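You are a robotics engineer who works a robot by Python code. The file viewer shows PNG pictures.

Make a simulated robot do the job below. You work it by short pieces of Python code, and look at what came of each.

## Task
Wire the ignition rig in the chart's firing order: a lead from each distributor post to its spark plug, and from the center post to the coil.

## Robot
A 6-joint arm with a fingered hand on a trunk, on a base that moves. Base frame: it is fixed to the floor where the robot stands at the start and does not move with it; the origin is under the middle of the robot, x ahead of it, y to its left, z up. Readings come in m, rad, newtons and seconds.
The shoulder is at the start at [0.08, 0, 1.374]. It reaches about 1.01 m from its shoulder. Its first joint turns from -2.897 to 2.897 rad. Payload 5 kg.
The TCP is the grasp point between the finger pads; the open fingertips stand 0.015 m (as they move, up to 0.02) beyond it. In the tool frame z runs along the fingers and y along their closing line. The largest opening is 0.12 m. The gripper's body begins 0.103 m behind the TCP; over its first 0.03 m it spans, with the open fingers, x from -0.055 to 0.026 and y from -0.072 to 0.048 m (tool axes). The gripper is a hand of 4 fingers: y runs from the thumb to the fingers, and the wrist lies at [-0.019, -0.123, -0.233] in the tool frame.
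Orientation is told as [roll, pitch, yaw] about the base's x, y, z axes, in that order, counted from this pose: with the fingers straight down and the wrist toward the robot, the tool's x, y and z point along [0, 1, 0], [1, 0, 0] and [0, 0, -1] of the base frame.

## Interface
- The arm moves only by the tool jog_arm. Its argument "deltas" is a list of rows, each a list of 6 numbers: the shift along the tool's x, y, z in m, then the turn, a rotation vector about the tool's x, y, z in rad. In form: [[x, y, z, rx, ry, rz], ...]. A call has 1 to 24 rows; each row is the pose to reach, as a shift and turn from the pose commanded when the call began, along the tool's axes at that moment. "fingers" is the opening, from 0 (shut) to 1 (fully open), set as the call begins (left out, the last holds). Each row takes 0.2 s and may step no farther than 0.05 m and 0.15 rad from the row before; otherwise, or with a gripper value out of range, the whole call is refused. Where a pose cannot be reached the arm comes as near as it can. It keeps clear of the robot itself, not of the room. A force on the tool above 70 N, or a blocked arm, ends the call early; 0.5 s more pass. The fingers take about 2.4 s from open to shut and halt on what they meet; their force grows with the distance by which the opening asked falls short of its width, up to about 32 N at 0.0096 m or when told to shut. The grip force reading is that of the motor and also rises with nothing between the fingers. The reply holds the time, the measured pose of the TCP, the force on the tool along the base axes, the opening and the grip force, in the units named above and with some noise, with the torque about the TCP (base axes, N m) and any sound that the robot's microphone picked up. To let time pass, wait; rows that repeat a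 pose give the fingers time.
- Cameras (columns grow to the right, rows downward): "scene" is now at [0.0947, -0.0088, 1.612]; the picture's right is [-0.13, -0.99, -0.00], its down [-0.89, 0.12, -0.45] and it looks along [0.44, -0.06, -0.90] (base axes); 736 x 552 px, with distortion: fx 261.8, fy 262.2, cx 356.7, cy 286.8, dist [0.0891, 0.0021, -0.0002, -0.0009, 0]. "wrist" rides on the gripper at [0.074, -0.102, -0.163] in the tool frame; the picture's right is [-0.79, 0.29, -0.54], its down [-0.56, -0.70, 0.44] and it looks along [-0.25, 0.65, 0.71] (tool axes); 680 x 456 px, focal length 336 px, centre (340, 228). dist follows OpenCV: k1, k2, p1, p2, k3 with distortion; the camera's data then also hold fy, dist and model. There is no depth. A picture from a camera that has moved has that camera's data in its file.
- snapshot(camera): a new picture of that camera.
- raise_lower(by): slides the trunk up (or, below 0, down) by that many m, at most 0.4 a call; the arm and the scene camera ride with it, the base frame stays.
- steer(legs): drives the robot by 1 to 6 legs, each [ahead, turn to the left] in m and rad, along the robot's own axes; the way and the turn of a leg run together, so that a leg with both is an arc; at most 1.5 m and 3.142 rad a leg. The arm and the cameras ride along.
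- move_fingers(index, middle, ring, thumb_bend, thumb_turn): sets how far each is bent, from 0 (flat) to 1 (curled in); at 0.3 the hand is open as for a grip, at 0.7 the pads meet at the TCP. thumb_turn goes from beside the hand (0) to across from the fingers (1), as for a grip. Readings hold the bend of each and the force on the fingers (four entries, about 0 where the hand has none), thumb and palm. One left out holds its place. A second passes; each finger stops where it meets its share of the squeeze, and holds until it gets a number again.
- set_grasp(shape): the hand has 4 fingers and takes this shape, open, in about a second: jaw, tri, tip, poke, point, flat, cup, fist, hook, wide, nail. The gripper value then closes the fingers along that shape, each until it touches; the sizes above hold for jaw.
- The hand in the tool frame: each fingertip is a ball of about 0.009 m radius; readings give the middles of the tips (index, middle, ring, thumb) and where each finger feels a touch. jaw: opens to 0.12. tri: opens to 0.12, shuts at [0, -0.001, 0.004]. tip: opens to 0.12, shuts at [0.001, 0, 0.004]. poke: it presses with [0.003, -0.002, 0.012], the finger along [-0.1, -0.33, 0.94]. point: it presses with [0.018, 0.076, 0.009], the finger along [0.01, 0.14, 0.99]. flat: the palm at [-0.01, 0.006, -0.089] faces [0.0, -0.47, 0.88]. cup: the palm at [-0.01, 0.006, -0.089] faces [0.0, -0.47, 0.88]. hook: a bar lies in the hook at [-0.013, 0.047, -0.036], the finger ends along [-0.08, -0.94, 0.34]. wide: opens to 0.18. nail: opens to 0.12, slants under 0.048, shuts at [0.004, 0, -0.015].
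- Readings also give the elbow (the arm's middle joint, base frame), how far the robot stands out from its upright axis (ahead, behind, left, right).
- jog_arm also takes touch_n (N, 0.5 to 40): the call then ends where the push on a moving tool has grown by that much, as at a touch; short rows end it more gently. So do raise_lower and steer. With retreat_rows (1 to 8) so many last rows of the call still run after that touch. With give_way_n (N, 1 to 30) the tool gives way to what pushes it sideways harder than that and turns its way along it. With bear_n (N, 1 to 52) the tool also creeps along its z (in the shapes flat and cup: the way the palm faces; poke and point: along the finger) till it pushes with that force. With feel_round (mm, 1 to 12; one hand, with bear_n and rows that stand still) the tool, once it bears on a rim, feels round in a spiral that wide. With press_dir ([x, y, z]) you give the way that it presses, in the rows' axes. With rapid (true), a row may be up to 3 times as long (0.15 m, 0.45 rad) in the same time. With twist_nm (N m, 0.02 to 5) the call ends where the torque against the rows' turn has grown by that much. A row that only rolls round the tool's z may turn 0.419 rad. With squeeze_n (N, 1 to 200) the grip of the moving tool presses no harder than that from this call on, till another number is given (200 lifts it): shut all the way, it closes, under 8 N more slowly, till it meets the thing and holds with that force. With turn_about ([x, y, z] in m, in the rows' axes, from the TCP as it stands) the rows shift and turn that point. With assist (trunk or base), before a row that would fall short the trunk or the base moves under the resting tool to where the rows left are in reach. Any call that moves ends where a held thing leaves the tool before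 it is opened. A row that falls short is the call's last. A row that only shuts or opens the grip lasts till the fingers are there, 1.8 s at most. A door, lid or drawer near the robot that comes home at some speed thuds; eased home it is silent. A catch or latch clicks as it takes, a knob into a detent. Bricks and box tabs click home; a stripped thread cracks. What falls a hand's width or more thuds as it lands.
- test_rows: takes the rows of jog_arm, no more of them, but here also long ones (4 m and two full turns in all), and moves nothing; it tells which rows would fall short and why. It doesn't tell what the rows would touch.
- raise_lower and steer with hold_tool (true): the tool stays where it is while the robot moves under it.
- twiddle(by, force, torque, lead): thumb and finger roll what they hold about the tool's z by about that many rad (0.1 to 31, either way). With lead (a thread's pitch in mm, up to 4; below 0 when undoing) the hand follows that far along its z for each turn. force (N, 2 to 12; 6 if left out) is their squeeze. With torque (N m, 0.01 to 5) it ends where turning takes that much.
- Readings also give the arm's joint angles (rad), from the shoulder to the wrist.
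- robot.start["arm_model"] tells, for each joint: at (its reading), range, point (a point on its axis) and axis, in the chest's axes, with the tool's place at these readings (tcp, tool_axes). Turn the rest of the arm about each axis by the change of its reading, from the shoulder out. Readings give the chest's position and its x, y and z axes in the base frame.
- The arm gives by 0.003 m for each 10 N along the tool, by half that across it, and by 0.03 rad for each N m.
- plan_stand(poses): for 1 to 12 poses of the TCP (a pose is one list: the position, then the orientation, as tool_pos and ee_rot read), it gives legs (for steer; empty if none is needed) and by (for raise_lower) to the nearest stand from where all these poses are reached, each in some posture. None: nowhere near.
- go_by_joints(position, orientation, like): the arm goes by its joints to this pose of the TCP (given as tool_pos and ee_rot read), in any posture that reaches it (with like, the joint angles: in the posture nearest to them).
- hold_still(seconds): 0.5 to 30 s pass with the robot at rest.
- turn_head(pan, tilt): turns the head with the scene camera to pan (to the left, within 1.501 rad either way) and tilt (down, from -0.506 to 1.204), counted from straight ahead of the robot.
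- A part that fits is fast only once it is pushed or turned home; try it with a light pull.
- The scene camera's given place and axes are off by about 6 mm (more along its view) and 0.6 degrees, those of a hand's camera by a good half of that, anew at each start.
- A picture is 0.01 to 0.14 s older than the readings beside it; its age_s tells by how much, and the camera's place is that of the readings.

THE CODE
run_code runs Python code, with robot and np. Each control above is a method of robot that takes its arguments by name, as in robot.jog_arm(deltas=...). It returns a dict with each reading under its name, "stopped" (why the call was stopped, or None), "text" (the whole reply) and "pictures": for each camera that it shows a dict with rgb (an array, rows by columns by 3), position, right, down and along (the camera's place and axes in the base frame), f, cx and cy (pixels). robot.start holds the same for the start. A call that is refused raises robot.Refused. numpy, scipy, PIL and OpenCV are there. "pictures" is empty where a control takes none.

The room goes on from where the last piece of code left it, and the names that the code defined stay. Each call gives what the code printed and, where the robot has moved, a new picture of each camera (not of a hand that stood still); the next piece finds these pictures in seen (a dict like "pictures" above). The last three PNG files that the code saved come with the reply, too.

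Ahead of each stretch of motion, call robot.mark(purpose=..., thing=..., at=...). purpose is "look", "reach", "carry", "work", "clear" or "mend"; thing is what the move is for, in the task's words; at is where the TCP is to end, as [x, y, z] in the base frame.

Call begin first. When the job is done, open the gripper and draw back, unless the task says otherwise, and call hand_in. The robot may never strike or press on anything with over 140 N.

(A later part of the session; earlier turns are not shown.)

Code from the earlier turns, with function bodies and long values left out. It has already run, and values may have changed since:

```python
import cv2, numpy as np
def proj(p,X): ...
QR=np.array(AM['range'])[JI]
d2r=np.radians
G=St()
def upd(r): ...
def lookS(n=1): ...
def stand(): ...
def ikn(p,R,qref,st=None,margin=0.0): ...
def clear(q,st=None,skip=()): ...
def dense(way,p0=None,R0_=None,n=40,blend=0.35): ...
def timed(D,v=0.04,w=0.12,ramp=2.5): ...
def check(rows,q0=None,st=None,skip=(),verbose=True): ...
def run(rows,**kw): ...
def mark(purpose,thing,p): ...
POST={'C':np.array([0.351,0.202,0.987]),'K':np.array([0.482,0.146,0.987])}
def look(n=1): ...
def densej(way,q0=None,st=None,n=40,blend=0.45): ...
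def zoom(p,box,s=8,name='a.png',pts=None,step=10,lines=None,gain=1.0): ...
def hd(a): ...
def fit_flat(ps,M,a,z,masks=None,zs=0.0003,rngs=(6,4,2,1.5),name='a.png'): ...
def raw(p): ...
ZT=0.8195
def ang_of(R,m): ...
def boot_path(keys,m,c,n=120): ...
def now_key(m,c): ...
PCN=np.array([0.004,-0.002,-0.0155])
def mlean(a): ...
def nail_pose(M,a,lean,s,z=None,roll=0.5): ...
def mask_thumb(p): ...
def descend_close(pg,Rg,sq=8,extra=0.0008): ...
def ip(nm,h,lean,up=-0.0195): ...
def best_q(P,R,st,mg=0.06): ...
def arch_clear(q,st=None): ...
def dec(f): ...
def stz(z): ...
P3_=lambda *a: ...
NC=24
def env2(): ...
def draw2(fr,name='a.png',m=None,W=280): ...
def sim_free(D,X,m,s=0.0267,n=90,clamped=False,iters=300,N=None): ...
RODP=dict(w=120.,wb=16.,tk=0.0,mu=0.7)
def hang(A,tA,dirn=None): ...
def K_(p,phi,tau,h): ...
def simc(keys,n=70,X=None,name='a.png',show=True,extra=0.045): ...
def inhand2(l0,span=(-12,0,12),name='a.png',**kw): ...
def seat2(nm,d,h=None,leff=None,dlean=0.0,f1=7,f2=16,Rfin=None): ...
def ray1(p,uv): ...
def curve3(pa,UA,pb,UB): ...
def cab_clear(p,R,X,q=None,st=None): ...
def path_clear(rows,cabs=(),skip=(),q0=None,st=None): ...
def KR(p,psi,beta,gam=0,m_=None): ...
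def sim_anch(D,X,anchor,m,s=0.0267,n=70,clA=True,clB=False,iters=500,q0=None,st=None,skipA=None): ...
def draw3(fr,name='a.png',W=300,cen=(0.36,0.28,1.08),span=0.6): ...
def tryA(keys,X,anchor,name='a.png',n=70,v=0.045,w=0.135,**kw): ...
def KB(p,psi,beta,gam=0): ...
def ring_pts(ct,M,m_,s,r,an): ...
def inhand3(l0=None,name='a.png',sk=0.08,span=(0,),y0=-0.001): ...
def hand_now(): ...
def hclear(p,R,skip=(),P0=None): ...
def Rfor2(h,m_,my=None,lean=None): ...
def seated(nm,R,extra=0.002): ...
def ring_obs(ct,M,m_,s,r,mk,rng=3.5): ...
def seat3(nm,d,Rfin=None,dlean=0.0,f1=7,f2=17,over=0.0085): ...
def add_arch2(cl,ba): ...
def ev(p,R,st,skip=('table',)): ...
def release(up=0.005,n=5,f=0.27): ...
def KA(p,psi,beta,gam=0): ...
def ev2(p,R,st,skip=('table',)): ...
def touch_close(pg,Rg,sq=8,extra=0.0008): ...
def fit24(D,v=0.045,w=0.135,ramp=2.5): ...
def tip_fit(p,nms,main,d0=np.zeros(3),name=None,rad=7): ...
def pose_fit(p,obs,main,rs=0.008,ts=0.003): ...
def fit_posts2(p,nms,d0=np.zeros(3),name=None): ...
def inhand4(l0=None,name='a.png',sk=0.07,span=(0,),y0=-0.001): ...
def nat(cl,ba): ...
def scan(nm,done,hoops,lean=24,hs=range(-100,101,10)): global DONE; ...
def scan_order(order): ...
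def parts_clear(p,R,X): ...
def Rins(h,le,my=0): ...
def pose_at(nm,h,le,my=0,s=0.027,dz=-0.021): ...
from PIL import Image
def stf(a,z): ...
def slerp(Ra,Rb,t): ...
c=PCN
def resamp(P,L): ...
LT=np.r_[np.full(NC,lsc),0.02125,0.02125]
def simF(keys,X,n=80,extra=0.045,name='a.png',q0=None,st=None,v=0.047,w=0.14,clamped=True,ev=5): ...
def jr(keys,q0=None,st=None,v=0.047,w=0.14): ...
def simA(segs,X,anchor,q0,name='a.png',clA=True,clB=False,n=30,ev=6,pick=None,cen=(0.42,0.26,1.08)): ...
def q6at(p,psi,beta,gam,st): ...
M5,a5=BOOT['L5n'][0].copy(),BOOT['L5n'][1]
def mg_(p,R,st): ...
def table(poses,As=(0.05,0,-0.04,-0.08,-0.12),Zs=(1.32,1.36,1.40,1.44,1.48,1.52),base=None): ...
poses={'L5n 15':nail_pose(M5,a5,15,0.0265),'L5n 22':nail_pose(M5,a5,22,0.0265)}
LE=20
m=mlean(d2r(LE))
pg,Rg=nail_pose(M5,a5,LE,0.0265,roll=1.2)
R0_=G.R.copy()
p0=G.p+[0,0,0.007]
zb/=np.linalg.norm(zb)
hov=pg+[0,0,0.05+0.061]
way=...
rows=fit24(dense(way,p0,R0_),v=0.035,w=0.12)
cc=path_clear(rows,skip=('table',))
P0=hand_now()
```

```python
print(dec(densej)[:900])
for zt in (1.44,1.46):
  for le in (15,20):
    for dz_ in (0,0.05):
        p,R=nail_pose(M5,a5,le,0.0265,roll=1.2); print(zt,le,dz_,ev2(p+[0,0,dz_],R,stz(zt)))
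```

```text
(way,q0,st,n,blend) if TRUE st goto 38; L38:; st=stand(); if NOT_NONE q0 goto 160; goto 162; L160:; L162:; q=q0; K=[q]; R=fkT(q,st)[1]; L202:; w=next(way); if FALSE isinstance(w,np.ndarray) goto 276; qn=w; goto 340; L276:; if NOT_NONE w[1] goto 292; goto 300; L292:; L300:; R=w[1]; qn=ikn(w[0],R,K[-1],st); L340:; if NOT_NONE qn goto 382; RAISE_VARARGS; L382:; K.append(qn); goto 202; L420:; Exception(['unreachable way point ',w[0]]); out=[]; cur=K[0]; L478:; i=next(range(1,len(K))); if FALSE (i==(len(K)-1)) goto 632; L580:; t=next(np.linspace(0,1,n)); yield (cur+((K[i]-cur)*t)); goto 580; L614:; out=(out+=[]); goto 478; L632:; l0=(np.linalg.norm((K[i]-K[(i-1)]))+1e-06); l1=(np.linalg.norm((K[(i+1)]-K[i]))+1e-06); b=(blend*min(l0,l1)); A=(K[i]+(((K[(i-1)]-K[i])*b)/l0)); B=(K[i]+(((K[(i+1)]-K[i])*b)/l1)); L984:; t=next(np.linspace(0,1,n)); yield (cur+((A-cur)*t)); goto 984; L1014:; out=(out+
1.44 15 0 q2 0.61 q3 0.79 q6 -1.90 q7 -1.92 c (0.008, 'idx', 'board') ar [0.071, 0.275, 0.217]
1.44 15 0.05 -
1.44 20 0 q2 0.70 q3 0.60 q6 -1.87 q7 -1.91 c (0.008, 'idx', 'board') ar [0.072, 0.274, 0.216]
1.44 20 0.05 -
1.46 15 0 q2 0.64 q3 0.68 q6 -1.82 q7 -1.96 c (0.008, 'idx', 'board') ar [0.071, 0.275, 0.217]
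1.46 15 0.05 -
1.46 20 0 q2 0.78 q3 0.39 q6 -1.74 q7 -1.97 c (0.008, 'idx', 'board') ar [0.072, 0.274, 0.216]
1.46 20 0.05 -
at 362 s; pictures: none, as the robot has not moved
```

```python
LE=18; m=mlean(d2r(LE)); ZN=1.45; dzt=ZN-stand()[3]
pg,Rg=nail_pose(M5,a5,LE,0.0265,roll=1.2); print(ev2(pg,Rg,stz(ZN)))
pin=pg+Rg@PCN
for be in (8,12,16):
    ph,Rh=KR(pin+[0,0,0.048],np.degrees(a5)+360-2,be,-1.2); print(be,ev2(ph,Rh,stz(ZN)))
ph,Rh=KR(pin+[0,0,0.048],np.degrees(a5)+360-2,13,-1.2)
q0=ikn(p0,R0_,G.q)
way=[(p0+zb*0.035+[0,0,0.015],R0_),KR((0.315,0.07,1.025),203,66,0),(ph-[0,0,dzt],Rh)]
rows=fit24(densej(way,q0),v=0.035,w=0.12)
cc=path_clear(rows,skip=('table',))
if cc:
    for (p,R),q in zip(rows,cc['qs']): print(p.round(3),q.round(2),list(arch_clear(q).values()),hclear(p,R,P0=P0)[0],clear(q,None,('table',)))
```

```text
q2 0.68 q3 0.62 q6 -1.84 q7 -1.93 c (0.008, 'idx', 'board') ar [0.071, 0.275, 0.217]
8 -
12 -
16 q2 0.44 q3 1.24 q6 -1.97 q7 -1.89 c (0.049, 'idx', 'board') ar [0.063, 0.26, 0.197]
rows 16 clear (-0.002, 'thumb', 'D5', 0) joint margin 0.02 max step 0.11 end q [ 0.91  0.47  1.19  0.56 -1.98 -1.87]
   P6D4 hand [0.0069, 'flange'] 0 arm 0.062 0
   P3D3 hand [0.0468, 'idx'] 0 arm 0.253 0
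   P5D5 hand [0.0026, 'idx'] 0 arm 0.193 0
[0.381 0.184 1.002] [ 0.74  0.18  1.42  1.4  -1.69 -2.77] [0.011, 0.05, 0.006] (0.0086, 'idx', 'D5') (-0.002, 'thumb', 'D5')
[0.368 0.17  1.01 ] [ 0.78  0.15  1.48  1.4  -1.73 -2.75] [0.025, 0.068, 0.018] (0.0185, 'idx', 'D5') (0.013, 'idx', 'D5')
[0.355 0.149 1.012] [ 0.81  0.12  1.59  1.34 -1.76 -2.65] [0.029, 0.091, 0.039] (0.0231, 'idx', 'D6') (0.023, 'idx', 'D6')
[0.348 0.13  1.011] [ 0.84  0.09  1.69  1.25 -1.77 -2.56] [0.031, 0.11, 0.055] (0.0299, 'idx', 'D6') (0.034, 'idx', 'D6')
[0.341 0.11  1.011] [ 0.86  0.07  1.78  1.17 -1.77 -2.46] [0.031, 0.128, 0.073] (0.0433, 'idx', 'D6') (0.05, 'idx', 'D6')
[0.338 0.09  1.006] [ 0.87  0.06  1.83  1.09 -1.79 -2.38] [0.031, 0.143, 0.09] (0.0565, 'idx', 'D6') (0.064, 'idx', 'D6')
[0.338 0.069 0.995] [ 0.89  0.08  1.83  1.02 -1.8  -2.3 ] [0.033, 0.154, 0.101] (0.0594, 'thumb', 'P6') (0.061, 'thumb', 'P6')
[0.342 0.049 0.98 ] [ 0.89  0.11  1.78  0.95 -1.83 -2.23] [0.03, 0.165, 0.105] (0.0524, 'thumb', 'P6') (0.052, 'thumb', 'P6')
[0.346 0.031 0.963] [ 0.9   0.16  1.7   0.89 -1.85 -2.18] [0.02, 0.176, 0.113] (0.042, 'idx', 'P6') (0.042, 'idx', 'P6')
[0.35  0.014 0.947] [ 0.9   0.22  1.61  0.83 -1.87 -2.12] [0.013, 0.189, 0.125] (0.0344, 'idx', 'P6') (0.038, 'idx', 'P6')
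[ 0.352 -0.003  0.935] [ 0.9   0.27  1.52  0.78 -1.9  -2.07] [0.012, 0.203, 0.139] (0.0375, 'idx', 'P6') (0.041, 'ring', 'P6')
[ 0.352 -0.02   0.925] [ 0.91  0.32  1.43  0.72 -1.92 -2.02] [0.02, 0.216, 0.151] (0.0396, 'ring', 'P6') (0.04, 'ring', 'P6')
[ 0.35  -0.036  0.918] [ 0.91  0.38  1.35  0.66 -1.94 -1.97] [0.031, 0.229, 0.164] (0.0465, 'ring', 'P6') (0.046, 'ring', 'P6')
[ 0.348 -0.051  0.915] [ 0.91  0.43  1.26  0.61 -1.96 -1.92] [0.044, 0.242, 0.177] (0.0575, 'ring', 'P6') (0.057, 'ring', 'P6')
[ 0.346 -0.06   0.914] [ 0.91  0.46  1.21  0.57 -1.98 -1.88] [0.053, 0.25, 0.186] (0.0642, 'idx', 'P6') (0.065, 'ring', 'P6')
[ 0.345 -0.063  0.914] [ 0.91  0.47  1.19  0.56 -1.98 -1.87] [0.056, 0.253, 0.189] (0.0658, 'idx', 'P6') (0.068, 'ring', 'P6')
at 362 s; pictures: none, as the robot has not moved
```

```python
ph,Rh=KR(pin+[0,0,0.048],np.degrees(a5)+360-2,17,-1.2)
mark('clear','third lead on its distributor post',p0+zb*0.035+[0,0,0.015])
r=release(up=0.007,n=4,f=0.25)
print(r['finger forces']); W_rel=G.W
way=[(G.p+zb*0.035+[0,0,0.015],G.R.copy()),KR((0.305,0.07,1.025),203,66,0),(ph-[0,0,dzt],Rh)]
rows=fit24(densej(way),v=0.035,w=0.12)
mark('reach','fourth lead, its boot for the coil',pg)
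r=run(rows,fingers=0.27)
upd(robot.raise_lower(by=round(float(dzt),3))); print(stand(),G.p)
look(2)
zoom(W_rel,(220,190,420,340),4,'b.png',gain=1.5)
M5,a5=fit_flat([raw(G.W)],M5,a5,0.8286,[mask_thumb(G.W)],zs=0.0004,name='a.png')
lookS(2); zoom(G.S,(320,210,470,340),7,'c.png')
```

```text
t 363.5 p [0.3848 0.1914 0.9893] F [-0.2 -0.2 -0.7] w 0.0356 grip 0.1 stop None {}
[0.0, 0.1, 0.1, 0.0, 0.1, 0.1]
t 367.1 p [ 0.3447 -0.0635  0.9116] F [ 0.9 -0.2  0.7] w 0.0333 grip 0.0 stop None {}
(np.float64(-0.18872039025156206), np.float64(0.007447436021754062), np.float64(0.5001038155673204), np.float64(1.4483)) [ 0.346  -0.0627  0.8613]
boot [ 0.3186 -0.0675 -3.0479  0.8287] deg -174.6 sd [0.0001 0.0003 0.0073 0.0004] (29, 0.24)
at 368 s; pictures: scene, wrist, b.png, a.png, c.png
```

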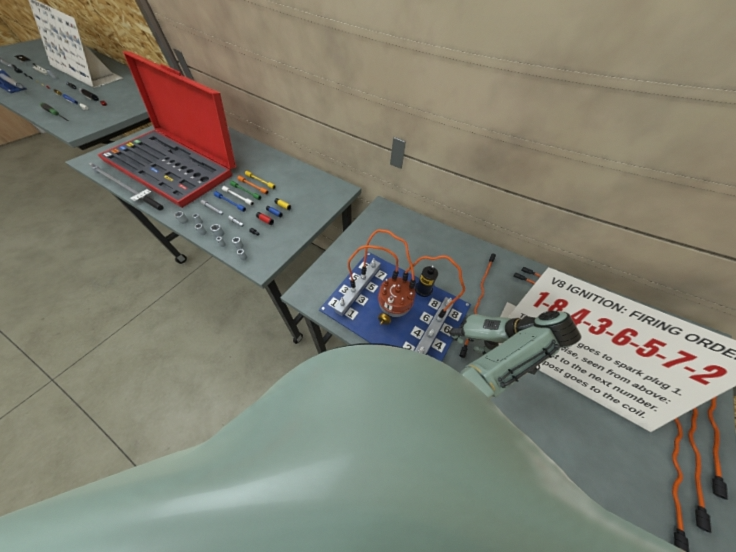

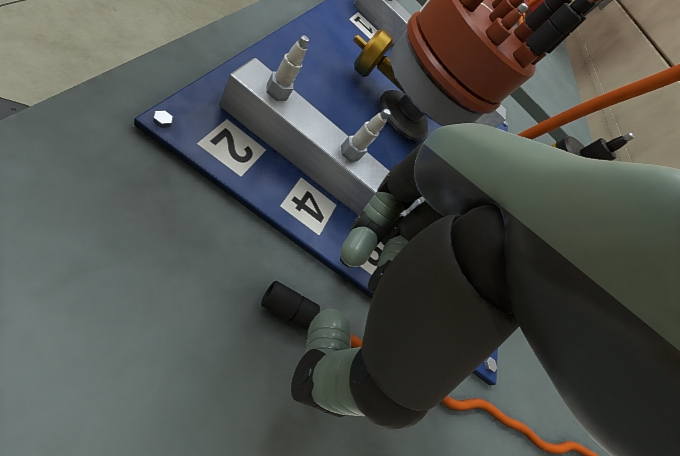

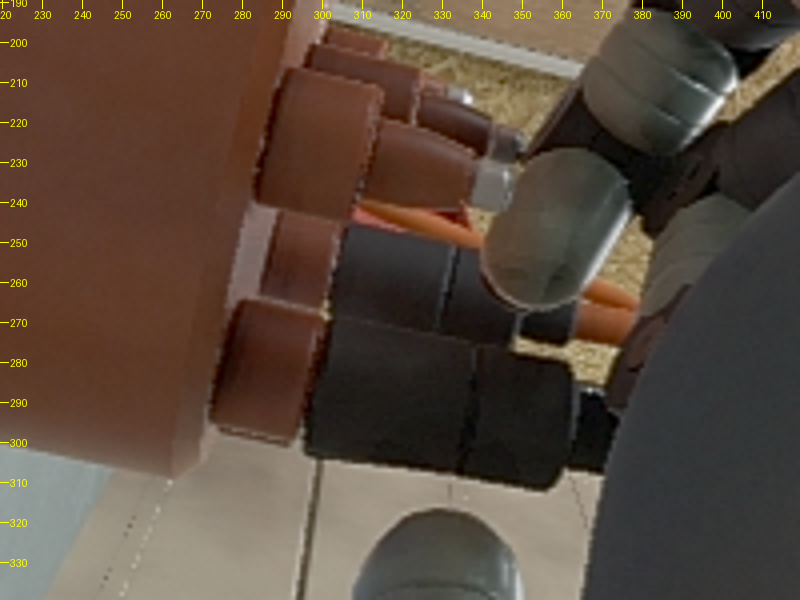

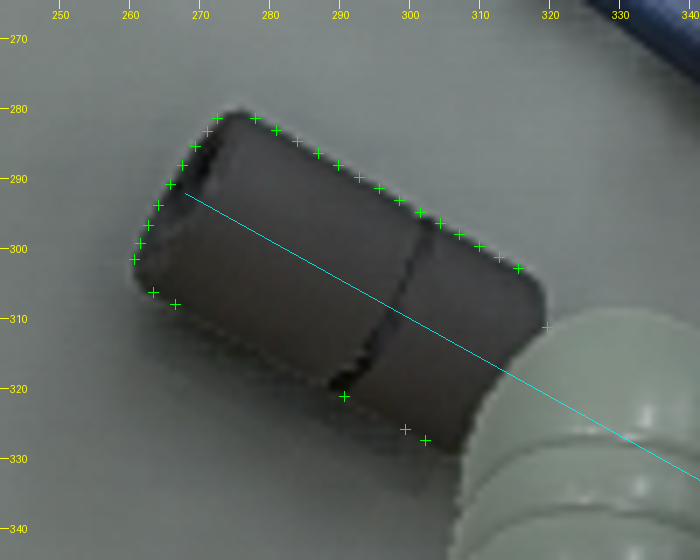

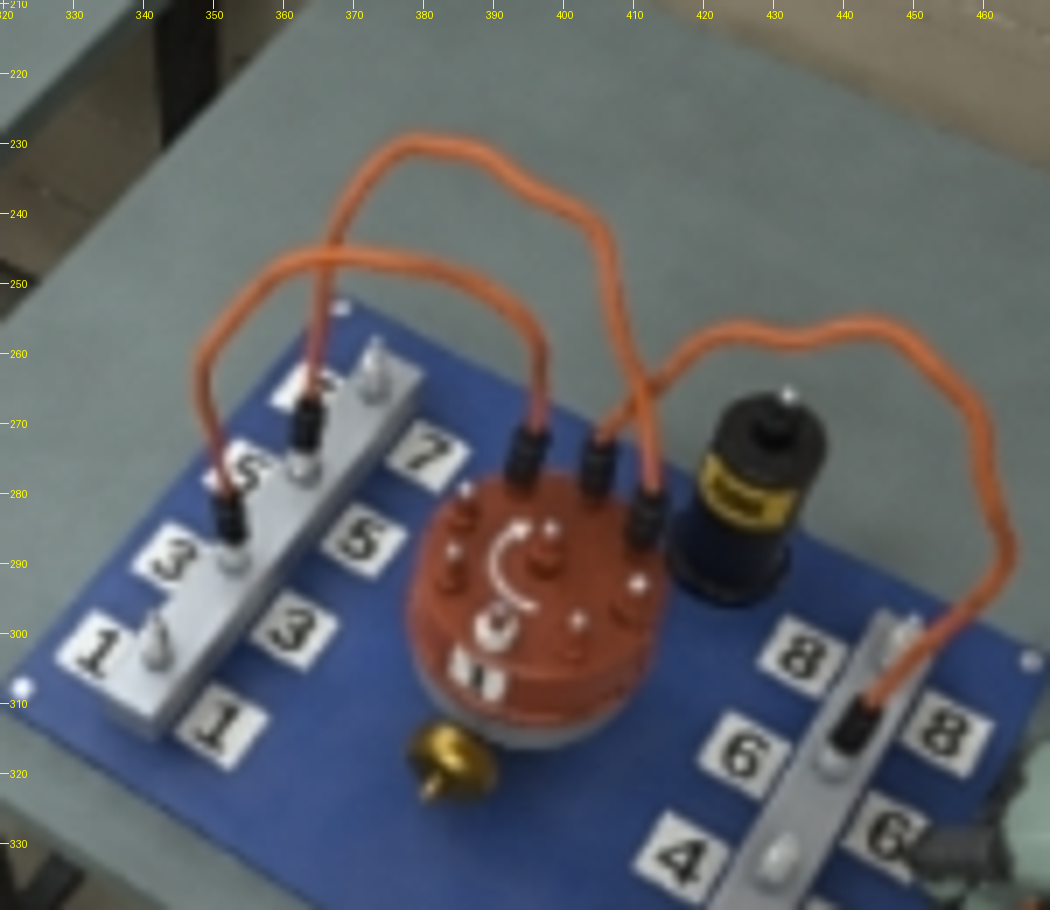

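```python
pg,Rg=nail_pose(M5,a5,LE,0.0265,roll=1.2); q_g=best_q(pg,Rg,stand(),0.0); print(q_g)
k0=(pg+Rg@PCN,)+tuple(ang_of(Rg,m)); k0=(k0[0],k0[1]%(2*np.pi),k0[2],k0[3])
neck=M5-0.0425*hd(a5)
XL5=resamp([neck,[0.55,-0.05,0.824],[0.754,-0.025,0.826],[0.797,-0.021,0.828]],LT)
print(RODP); TK=RODP['tk']; RODP['tk']=1.0
K_p=POST['K']
keys=[k0,KB((0.352,-0.064,0.875),183,17,0),KB((0.385,-0.06,0.97),178,38,0),KB((0.47,-0.02,1.13),174,52,0),KB((0.585,0.11,1.275),174,56,0),KB((0.645,0.37,1.285),188,56,0),KB((0.62,0.345,1.19),200,64,0),KB((0.54,0.23,1.09),216,80,0),KB(K_p+[0,0,0.053],221,88,0)]
o_,rows=simF(keys,XL5,q0=q_g,clamped=False,n=90)
RODP['tk']=TK
```

```text
[ 0.8701  0.6777  0.6377  0.4439 -1.8464 -1.9212]
{'w': 220, 'wb': 40, 'tk': 0, 'mu': 0.7}
rows 31 clear (0.01, 'idx', 'board', 0) joint margin 0.07 max step 0.22 end q [ 0.71  0.42  1.37  1.31 -1.66 -2.72]
   P6D4 hand [0.0166, 'palm'] 30 arm 0.043 26
   P3D3 hand [0.0778, 'idx'] 28 arm 0.171 24
   P5D5 hand [0.0382, 'idx'] 30 arm 0.143 24
q2 min 0.35 q3 min 0.72 q6 min -1.94 q7 -2.72..-1.39
[ 0.345 -0.065  0.83 ] tail [ 0.751 -0.028  0.827] cable hd 5 r 0.392 boot hd 5 slope -4 mom -0.00159 board 0.03
[ 0.358 -0.063  0.898] tail [ 0.749 -0.028  0.827] cable hd 5 r 0.378 boot hd 5 slope -4 mom -0.0054 board 0.032
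[ 0.382 -0.06   0.963] tail [ 0.746 -0.029  0.828] cable hd 5 r 0.352 boot hd 5 slope -0 mom -0.0053 board 0.052
[ 0.411 -0.052  1.026] tail [ 0.742 -0.028  0.833] cable hd 4 r 0.321 boot hd 4 slope 6 mom -0.00585 chart 0.063
[ 0.444 -0.036  1.087] tail [ 0.74  -0.027  0.843] cable hd 2 r 0.286 boot hd 2 slope 20 mom -0.00626 chart 0.076
[ 0.479 -0.014  1.144] tail [ 0.727 -0.024  0.852] cable hd -2 r 0.238 boot hd -2 slope 34 mom -0.00614 chart 0.093
[0.515 0.016 1.198] tail [ 0.695 -0.015  0.861] cable hd -10 r 0.173 boot hd -10 slope 50 mom -0.00603 chart 0.116
[0.55  0.053 1.244] tail [0.617 0.022 0.87 ] cable hd -27 r 0.065 boot hd -28 slope 76 mom -0.00656 board 0.102
[0.584 0.107 1.275] tail [0.608 0.104 0.895] cable hd -8 r 0.015 boot hd -14 slope 86 mom -0.0122 board 0.091
[0.605 0.174 1.279] tail [0.629 0.172 0.9  ] cable hd -6 r 0.015 boot hd -8 slope 87 mom -0.0123 board 0.112
[0.622 0.245 1.282] tail [0.645 0.244 0.902] cable hd -3 r 0.015 boot hd -4 slope 87 mom -0.0123 board 0.129
[0.635 0.312 1.284] tail [0.658 0.313 0.904] cable hd 1 r 0.015 boot hd 4 slope 87 mom -0.0123 board 0.142
[0.643 0.368 1.275] tail [0.666 0.372 0.896] cable hd 9 r 0.015 boot hd 6 slope 87 mom -0.0129 board 0.148
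[0.625 0.351 1.205] tail [0.694 0.358 0.858] cable hd 4 r 0.061 boot hd 73 slope 45 mom -0.00844 board 0.175
[0.596 0.313 1.15 ] tail [0.692 0.348 0.84 ] cable hd 20 r 0.097 boot hd 75 slope 16 mom -0.018 board 0.159
[0.562 0.262 1.113] tail [0.69  0.349 0.83 ] cable hd 34 r 0.151 boot hd 71 slope 3 mom -0.0211 coil 0.131
[0.526 0.211 1.075] tail [0.69  0.351 0.828] cable hd 40 r 0.213 boot hd 69 slope -0 mom -0.0181 coil 0.09
[0.487 0.16  1.038] tail [0.688 0.354 0.828] cable hd 44 r 0.279 boot hd 60 slope -0 mom -0.0122 coil 0.042
[0.481 0.154 0.988] tail [0.693 0.357 0.826] cable hd 44 r 0.293 boot hd 65 slope -5 mom -0.00888 coil 0.012
at 368 s; pictures: a.png
```

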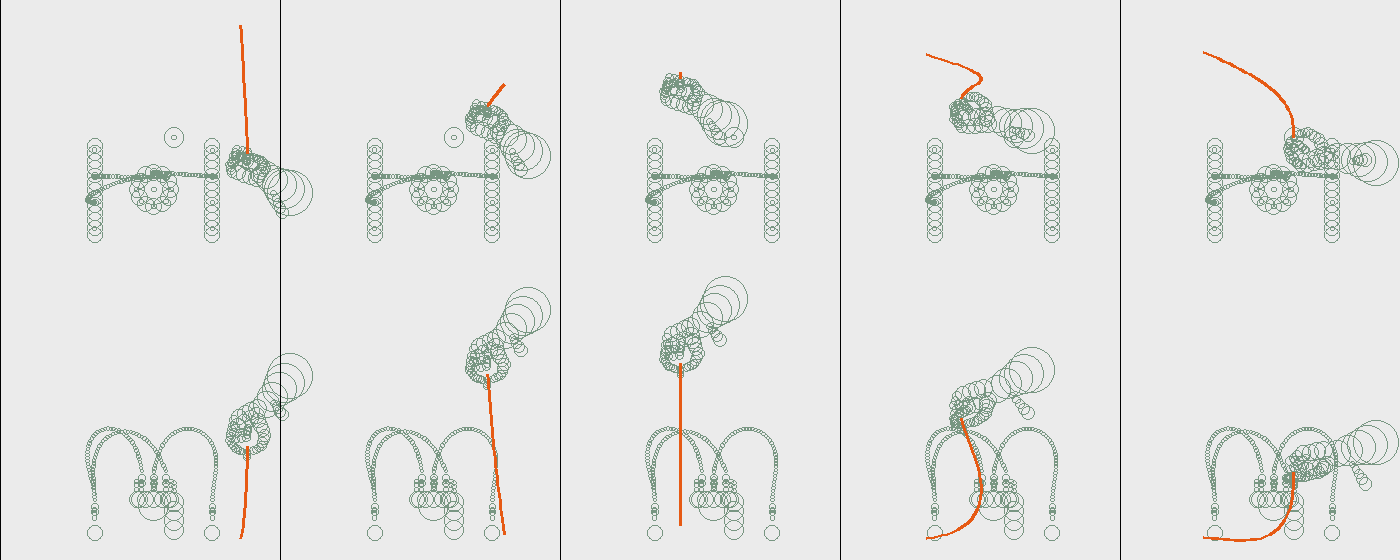

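```python
RODP['tk']=1.0
KA_=[k0,KB((0.352,-0.064,0.875),183,17,0),KB((0.385,-0.06,0.97),178,37,0),KB((0.47,-0.02,1.13),172,48,0),KB((0.59,0.11,1.27),170,48,0),KB((0.66,0.40,1.28),182,48,0)]
KB_=[KA_[-1],KB((0.622,0.338,1.215),197,58,0),KB((0.55,0.24,1.115),213,76,0),KB((0.497,0.173,1.055),220,86,0),KB(K_p+[0,0,0.053],221,88,0)]
DA=boot_path(KA_,m,c,n=300); DB=boot_path(KB_,m,c,n=300)
ra=fit24(DA); rb=timed(DB,v=0.04,w=0.12); print(len(ra),len(rb))
ca=path_clear(ra,q0=q_g,skip=('table',)); cb=path_clear(rb,q0=ca['q'],skip=('table',)); print(ca['q'])
DD=DA+DB+[(DB[-1][0]-[0,0,z],DB[-1][1]) for z in np.linspace(0,0.045,20)]
o_=sim_free(DD,XL5,m,n=100,iters=600,clamped=False)
for o in o_[50::5]+[o_[-1]]:
    Xc=o[0]; d=Xc[-1]-Xc[NC]; print((o[2]+o[3]@PCN).round(3),Xc[NC].round(3),'boot hd %.0f slope %.0f mom %.4f'%(np.degrees(np.arctan2(d[1],d[0])),np.degrees(np.arcsin(-d[2]/0.0426)),o[4]))
draw2([o_[i] for i in (60,70,80,90,99)],'a.png'); RODP['tk']=TK
```

```text
24 13
rows 24 clear (0.01, 'idx', 'board', 0) joint margin 0.06 max step 0.22 end q [ 0.18  1.31  0.66  0.5  -1.33 -1.42]
   P6D4 hand [0.0373, 'idx'] 7 arm 0.132 0
   P3D3 hand [0.2363, 'idx'] 7 arm 0.218 19
   P5D5 hand [0.1734, 'idx'] 6 arm 0.201 18
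rows 13 clear (0.035, 'idx', 'D5', 12) joint margin 0.28 max step 0.15 end q [ 0.71  0.42  1.37  1.31 -1.66 -2.72]
   P6D4 hand [0.0166, 'palm'] 12 arm 0.051 8
   P3D3 hand [0.0792, 'idx'] 10 arm 0.187 4
   P5D5 hand [0.0382, 'idx'] 12 arm 0.159 6
[ 0.1799  1.315   0.6578  0.4992 -1.3308 -1.4209]
[0.621 0.19  1.276] [0.632 0.189 0.894] boot hd -23 slope 87 mom -0.0069
[0.639 0.252 1.278] [0.649 0.251 0.897] boot hd 30 slope 87 mom -0.0069
[0.651 0.318 1.279] [0.662 0.317 0.898] boot hd 50 slope 87 mom -0.0069
[0.659 0.382 1.28 ] [0.669 0.382 0.899] boot hd -119 slope 87 mom -0.0069
[0.642 0.37  1.248] [0.677 0.398 0.87 ] boot hd 61 slope 80 mom -0.0056
[0.615 0.327 1.204] [0.674 0.374 0.857] boot hd 79 slope 42 mom -0.0056
[0.584 0.285 1.16 ] [0.673 0.367 0.844] boot hd 79 slope 22 mom -0.0111
[0.551 0.242 1.117] [0.671 0.366 0.834] boot hd 76 slope 7 mom -0.0147
[0.518 0.199 1.079] [0.669 0.368 0.829] boot hd 71 slope 1 mom -0.0135
[0.484 0.158 1.038] [0.667 0.371 0.828] boot hd 66 slope -0 mom -0.0127
[0.481 0.154 0.988] [0.67  0.373 0.826] boot hd 71 slope -5 mom -0.0083
at 368 s; pictures: a.png
```

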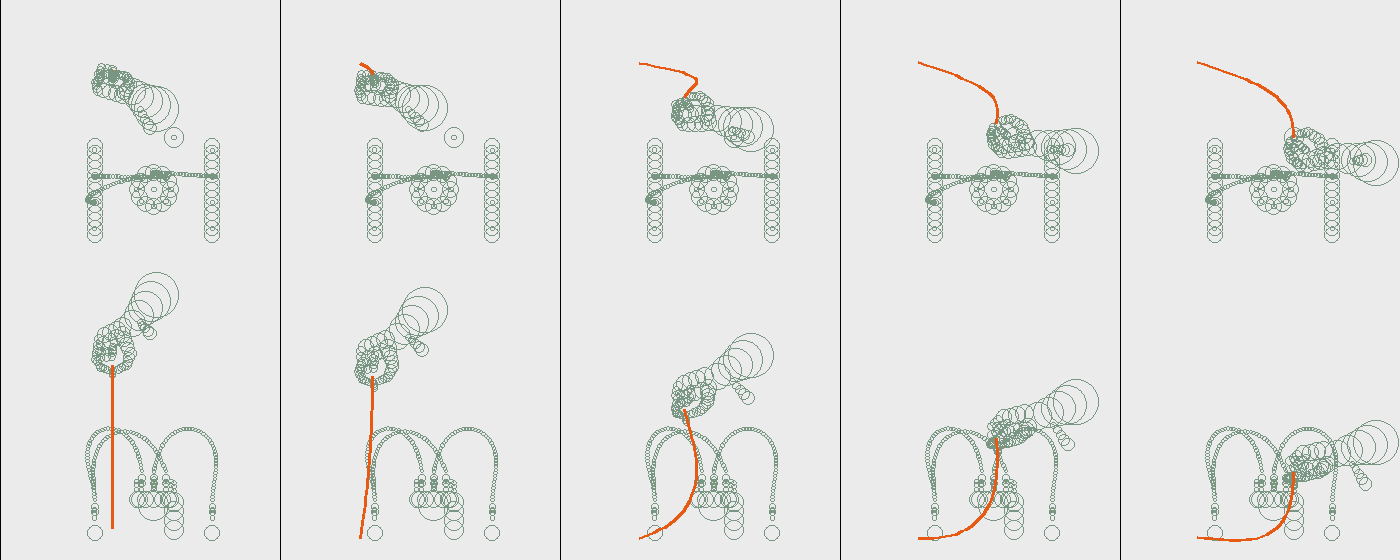

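```python
top=pg+[0,0,0.005]
assert check(timed(dense([(top+[0,0,0.014],Rg),(top,Rg)]),v=0.005,w=0.04,ramp=0.8),skip=('table',))
ok=descend_close(pg,Rg,sq=8)
look(1)
G.ih=np.array([d2r(LE),0,0.0265,0,0,0.0088])
try:
    inhand4(LE,name='a.png')
except Exception as e: print('fit',e)
print(G.p+G.R@PCN, G.r['gripper_width'])
```

```text
rows 11 clear (0.011, 'idx', 'board', 10) joint margin 0.04 max step 0.09 end q [ 0.87  0.67  0.67  0.45 -1.87 -1.91]
t 371.5 p [ 0.3415 -0.0625  0.8186] F [-0.3  1.1  1.4] w 0.0332 grip 0.0 stop stopped in row 13: the force on the tool changed by as much as was asked; the commanded pose now lies on the row's line, as far along as the tool got {'touch': [[-0.0015, 0.043, -0.0121], None, None, None]}
tips over table [0.0138 0.0163] [1.3, 0.0, 0.0, 0.0, 0.0, 0.0]
stopped high
in hand: lean 17.7 m_y -0.8 s 0.0276 off 0.0074 y -0.0001 r 0.0090 ring 0.0199 n 33 15 M [ 0.0273 -0.0014 -0.0004] [(np.float64(-29.7), [18.0, -1.0]), (np.float64(-29.7), [18.0, -1.0]), (np.float64(-28.1), [15.0, -2.0])]
[ 0.3439 -0.0633  0.8344] 0.0332
at 371 s; pictures: scene, wrist, a.png
```

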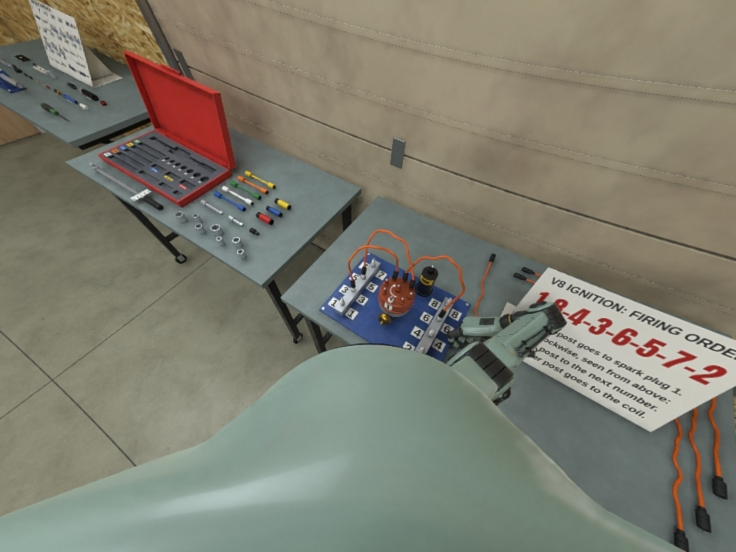

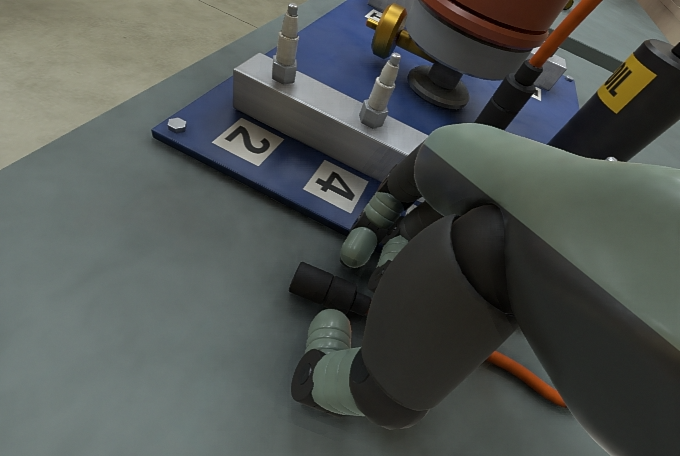

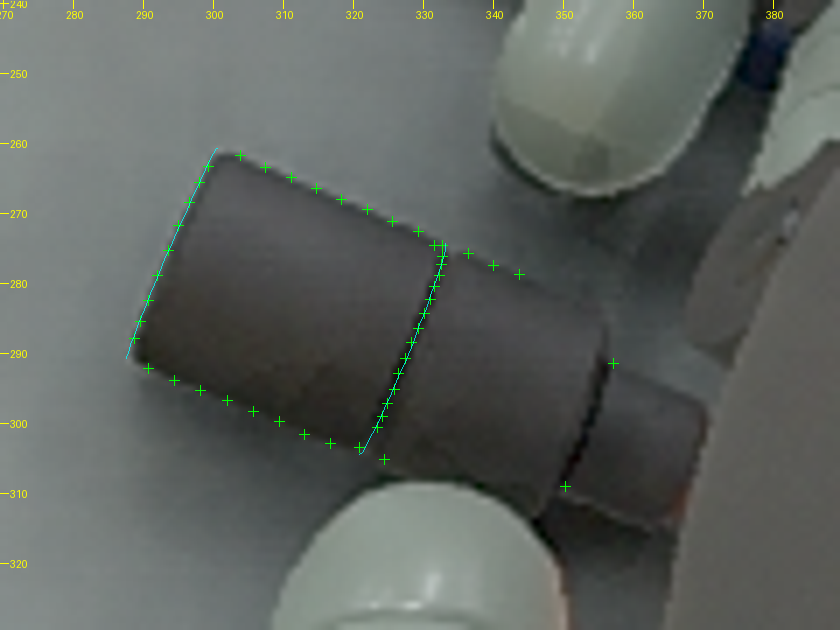

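```python
pg2,Rg2=nail_pose(M5+[0,-0.0012,0],a5,LE,0.0265,roll=-2.5)
print(pg2,G.p,ev2(pg2,Rg2,stand()))
rows=[(pg2+[0,0,0.006],Rg2)]*2+[(pg2+[0,0,0.006-0.0014*k],Rg2) for k in range(1,7)]
r=run(rows,fingers=0.205,touch_n=2.5)
tw=G.p+G.tips[[0,3]]@G.R.T; print((tw[:,2]-ZT).round(4))
if tw[:,2].mean()-ZT<0.0135:
    r=run([(G.p-[0,0,0.0008],G.R)]*4,fingers=0.0,squeeze_n=8); print(r['finger forces'])
look(1)
inhand4(LE,name='a.png')
```

```text
[ 0.3437 -0.0636  0.8141] [ 0.3427 -0.0617  0.8184] q2 0.74 q3 0.49 q6 -1.81 q7 -1.98 c (0.01, 'idx', 'board') ar [0.075, 0.279, 0.22]
t 373.5 p [ 0.3415 -0.0652  0.8152] F [-0.6 -0.4  1.3] w 0.0257 grip 0.0 stop stopped in row 7: the force on the tool changed by as much as was asked; the commanded pose now lies on the row's line, as far along as the tool got {'touch': [None, None, None, [-0.0035, -0.0252, -0.0074]]}
[0.0127 0.0114]
t 375.4 p [ 0.3416 -0.0647  0.8146] F [-0.1 -0.2  0.6] w 0.0124 grip 8.0 stop None {'touch': [[0.0046, 0.0068, -0.0157], None, None, [0.0025, -0.0108, -0.0159]]}
[6.1, 0.1, 0.0, 0.0, 6.9, 0.0]
in hand: lean 22.4 m_y -1.3 s 0.0271 off -0.0003 y -0.0000 r 0.0089 ring 0.0198 n 28 12 M [ 0.0288 -0.0033 -0.0061] [(np.float64(-20.1), [22.0, -1.0]), (np.float64(-19.9), [23.0, -1.0]), (np.float64(-19.2), [20.0, -3.0])]
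at 375 s; pictures: scene, wrist, a.png
```

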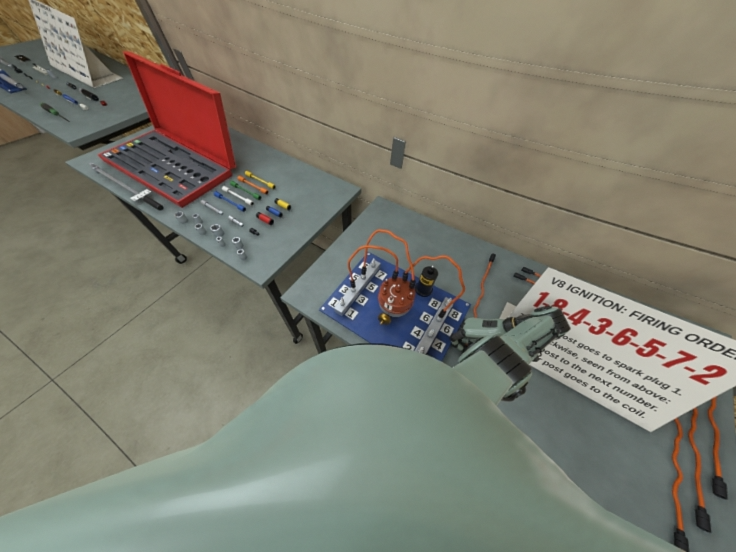

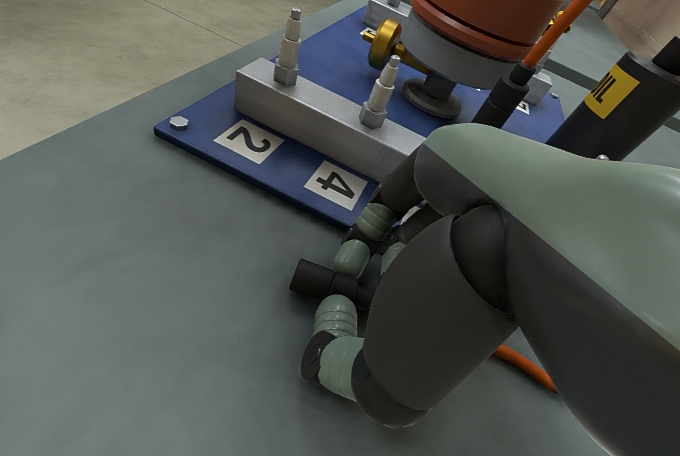

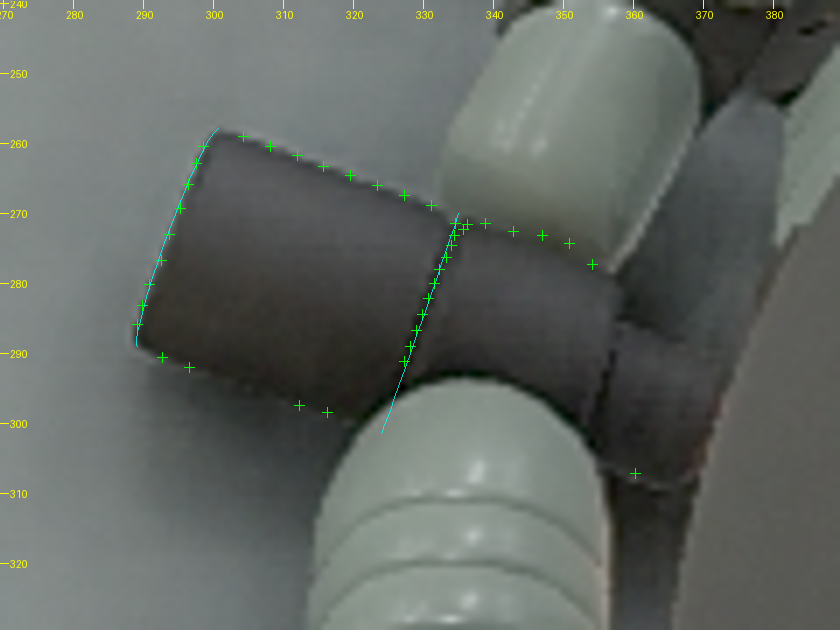

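```python
kn=now_key(m,c); kn=(kn[0],kn[1]%(2*np.pi),kn[2],kn[3])
DA=boot_path([kn]+KA_[1:],m,c,n=300); ra=fit24(DA)
assert check(ra,skip=('table',)) and len(ra)<=24
mark('carry','fourth lead to the coil',DB[-1][0])
r=run(ra,fingers=0.0,squeeze_n=30)
assert not r['stopped'] and r['gripper_width']>0.005
lookS(1); S1=G.S
r=run(timed(DB,v=0.04,w=0.12))
look(2)
try:
    inhand4(16,span=(-10,0,8),name='a.png')
except Exception as e: print('fit',e)
lookS(1); zoom(G.S,(340,190,490,320),7,'b.png'); Image.fromarray(S1['rgb']).save('c.png')
```

```text
rows 24 clear (0.013, 'idx', 'board', 0) joint margin 0.06 max step 0.27 end q [ 0.18  1.31  0.66  0.5  -1.33 -1.42]
t 380.8 p [0.6633 0.4058 1.2692] F [ 0.1 -0.1 -0.1] w 0.0093 grip 30.4 stop None {'touch': [[0.0042, 0.0076, -0.0146], None, None, [0.0034, -0.0083, -0.0167]]}
t 384.6 p [0.4938 0.1655 1.0322] F [ 0.7  0.8 -0.1] w 0.0093 grip 29.4 stop None {'touch': [[0.0056, 0.0065, -0.0155], None, None, [0.0029, -0.0095, -0.0165]]}
in hand: lean 17.4 m_y 0.3 s 0.0277 off 0.0001 y -0.0001 r 0.0089 ring 0.0211 n 34 13 M [ 0.0303 -0.0032 -0.0076] [(np.float64(-29.5), [17.0, 0.0]), (np.float64(-28.4), [13.0, -2.0]), (np.float64(-28.2), [13.0, -2.0])]
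at 385 s; pictures: scene, wrist, a.png, b.png, c.png
```

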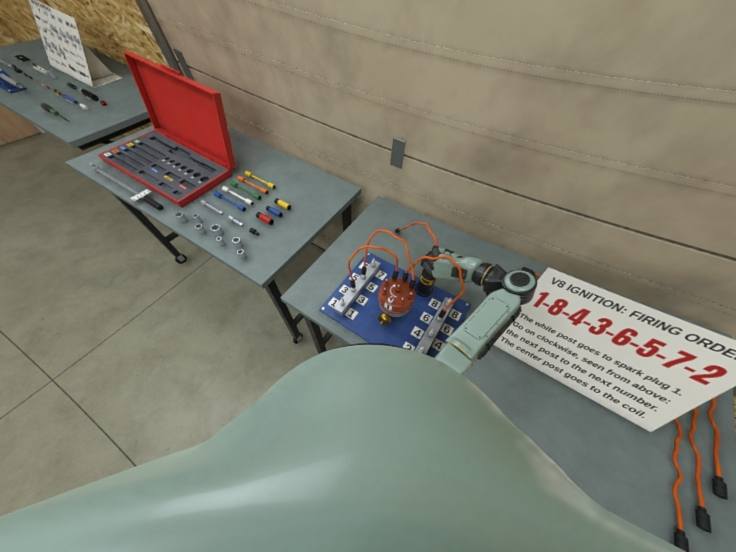

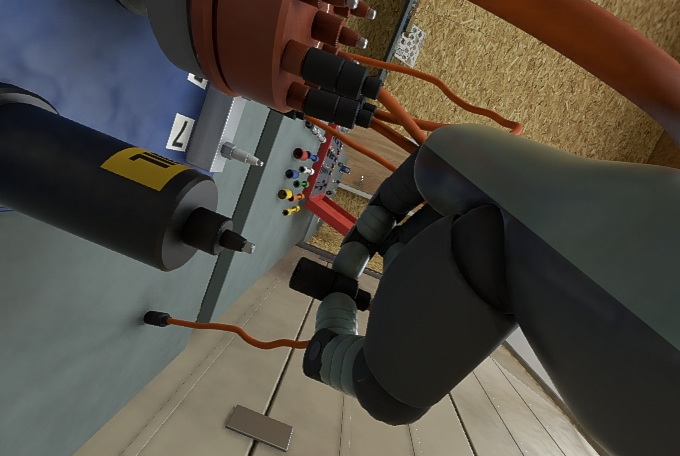

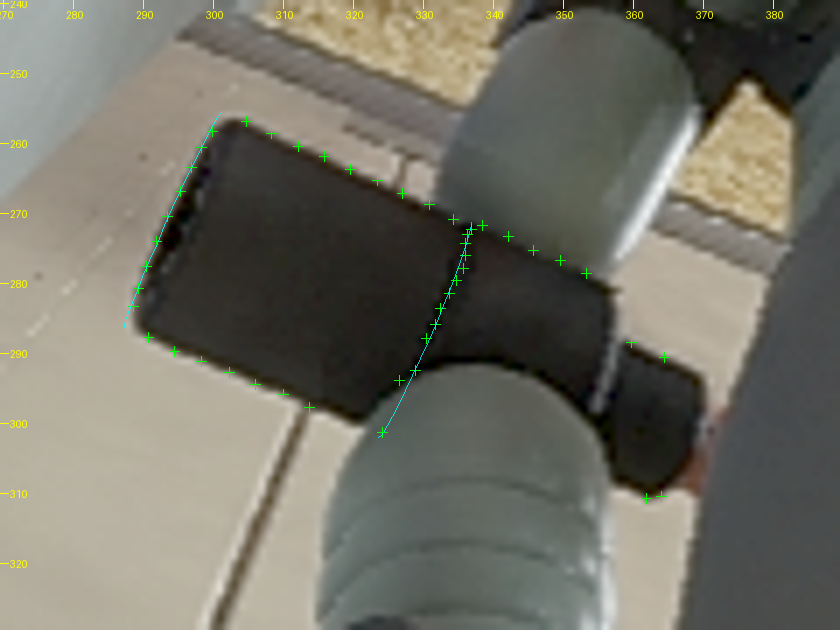

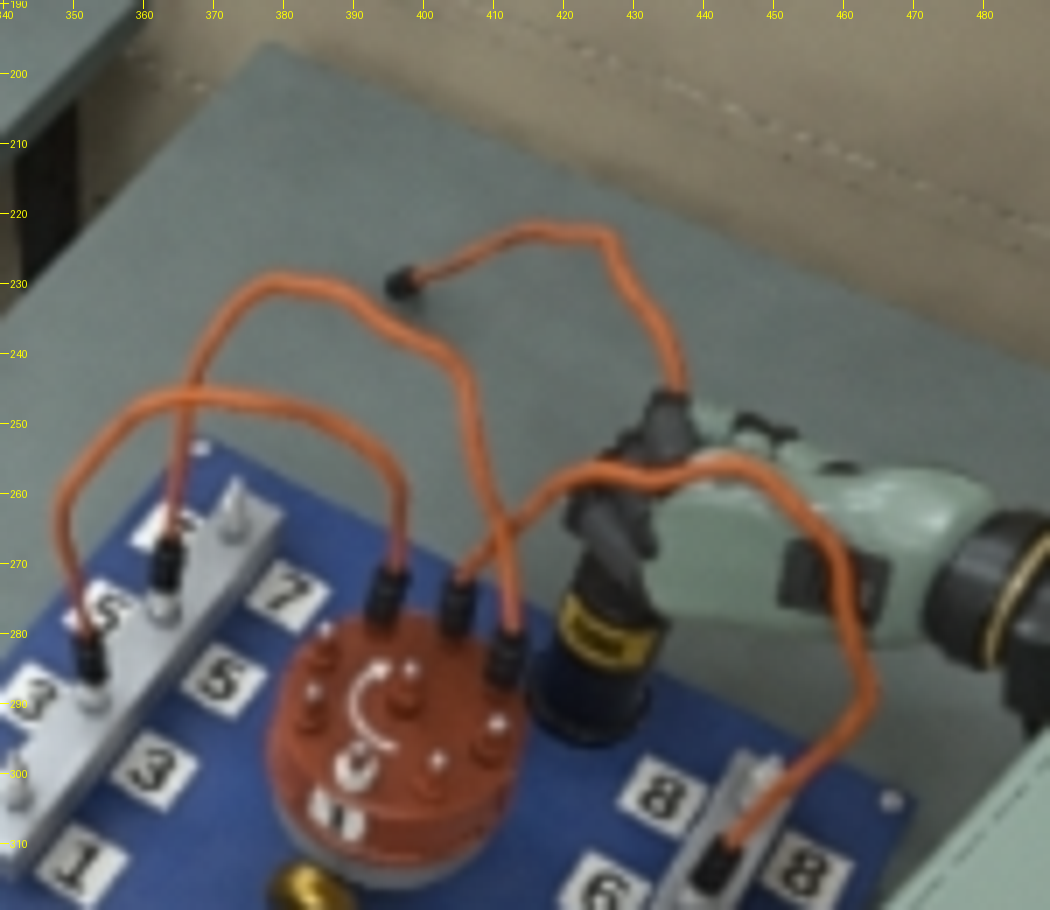

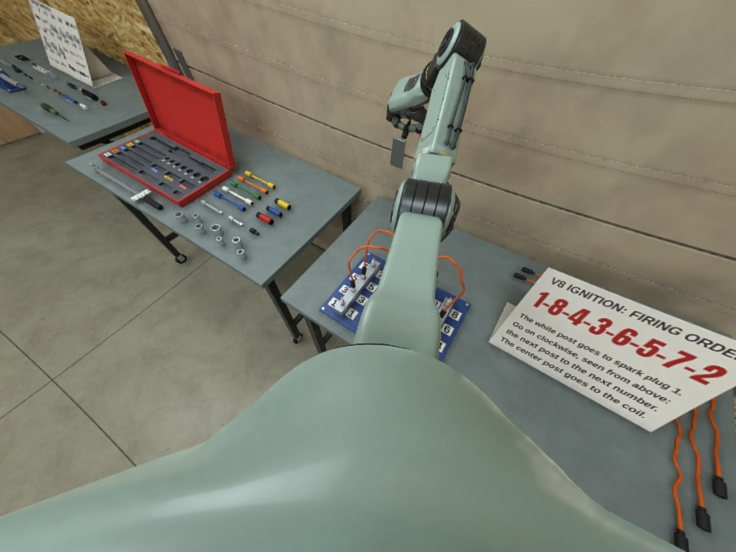

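```python
Wr=raw(G.W)
UW=[(145,317),(168,321),(200,326),(225,327),(240,331),(252,341),(265,346),(285,343),(305,345)]
US=[(394.5,231),(399,229.6),(405,227.5),(410,224.5),(415,222.3),(421,222.5),(426,223.3),(428,228),(431,233),(435,239),(436.5,245)]
print(curve3(G.S,US,Wr,UW).round(3))
print(G.p+G.R@(G.bM-0.0425*G.bm))
dK=fit_posts2(Wr,['K','P7','D6','C'],np.array([0.001,0,0]),name='b.png')
zoom(Wr,(120,190,320,370),5,'c.png',gain=1.5,pts=[proj(Wr,POST['K']+dK)[0]])
```

```text
[[ 0.711  0.409  0.818  0.203]
 [ 0.681  0.377  0.87   0.101]
 [ 0.639  0.337  0.939  0.058]
 [ 0.628  0.315  0.975  0.327]
 [ 0.6    0.289  1.022  0.192]
 [ 0.593  0.266  1.039 11.831]
 [ 0.592  0.248  1.045 24.974]
 [ 0.58   0.233  1.041 19.919]
 [ 0.567  0.215  1.039 16.874]
 [ 0.552  0.193  1.036 14.064]
 [ 0.537  0.178  1.03   0.815]]
[0.4867 0.1527 1.0503]
posts [2.1 0.  1.2] posts shift [0.  0.1 0. ] sd [0.1 0.3 0.3] n 79 med res 0.37
at 385 s; pictures: b.png, c.png
```

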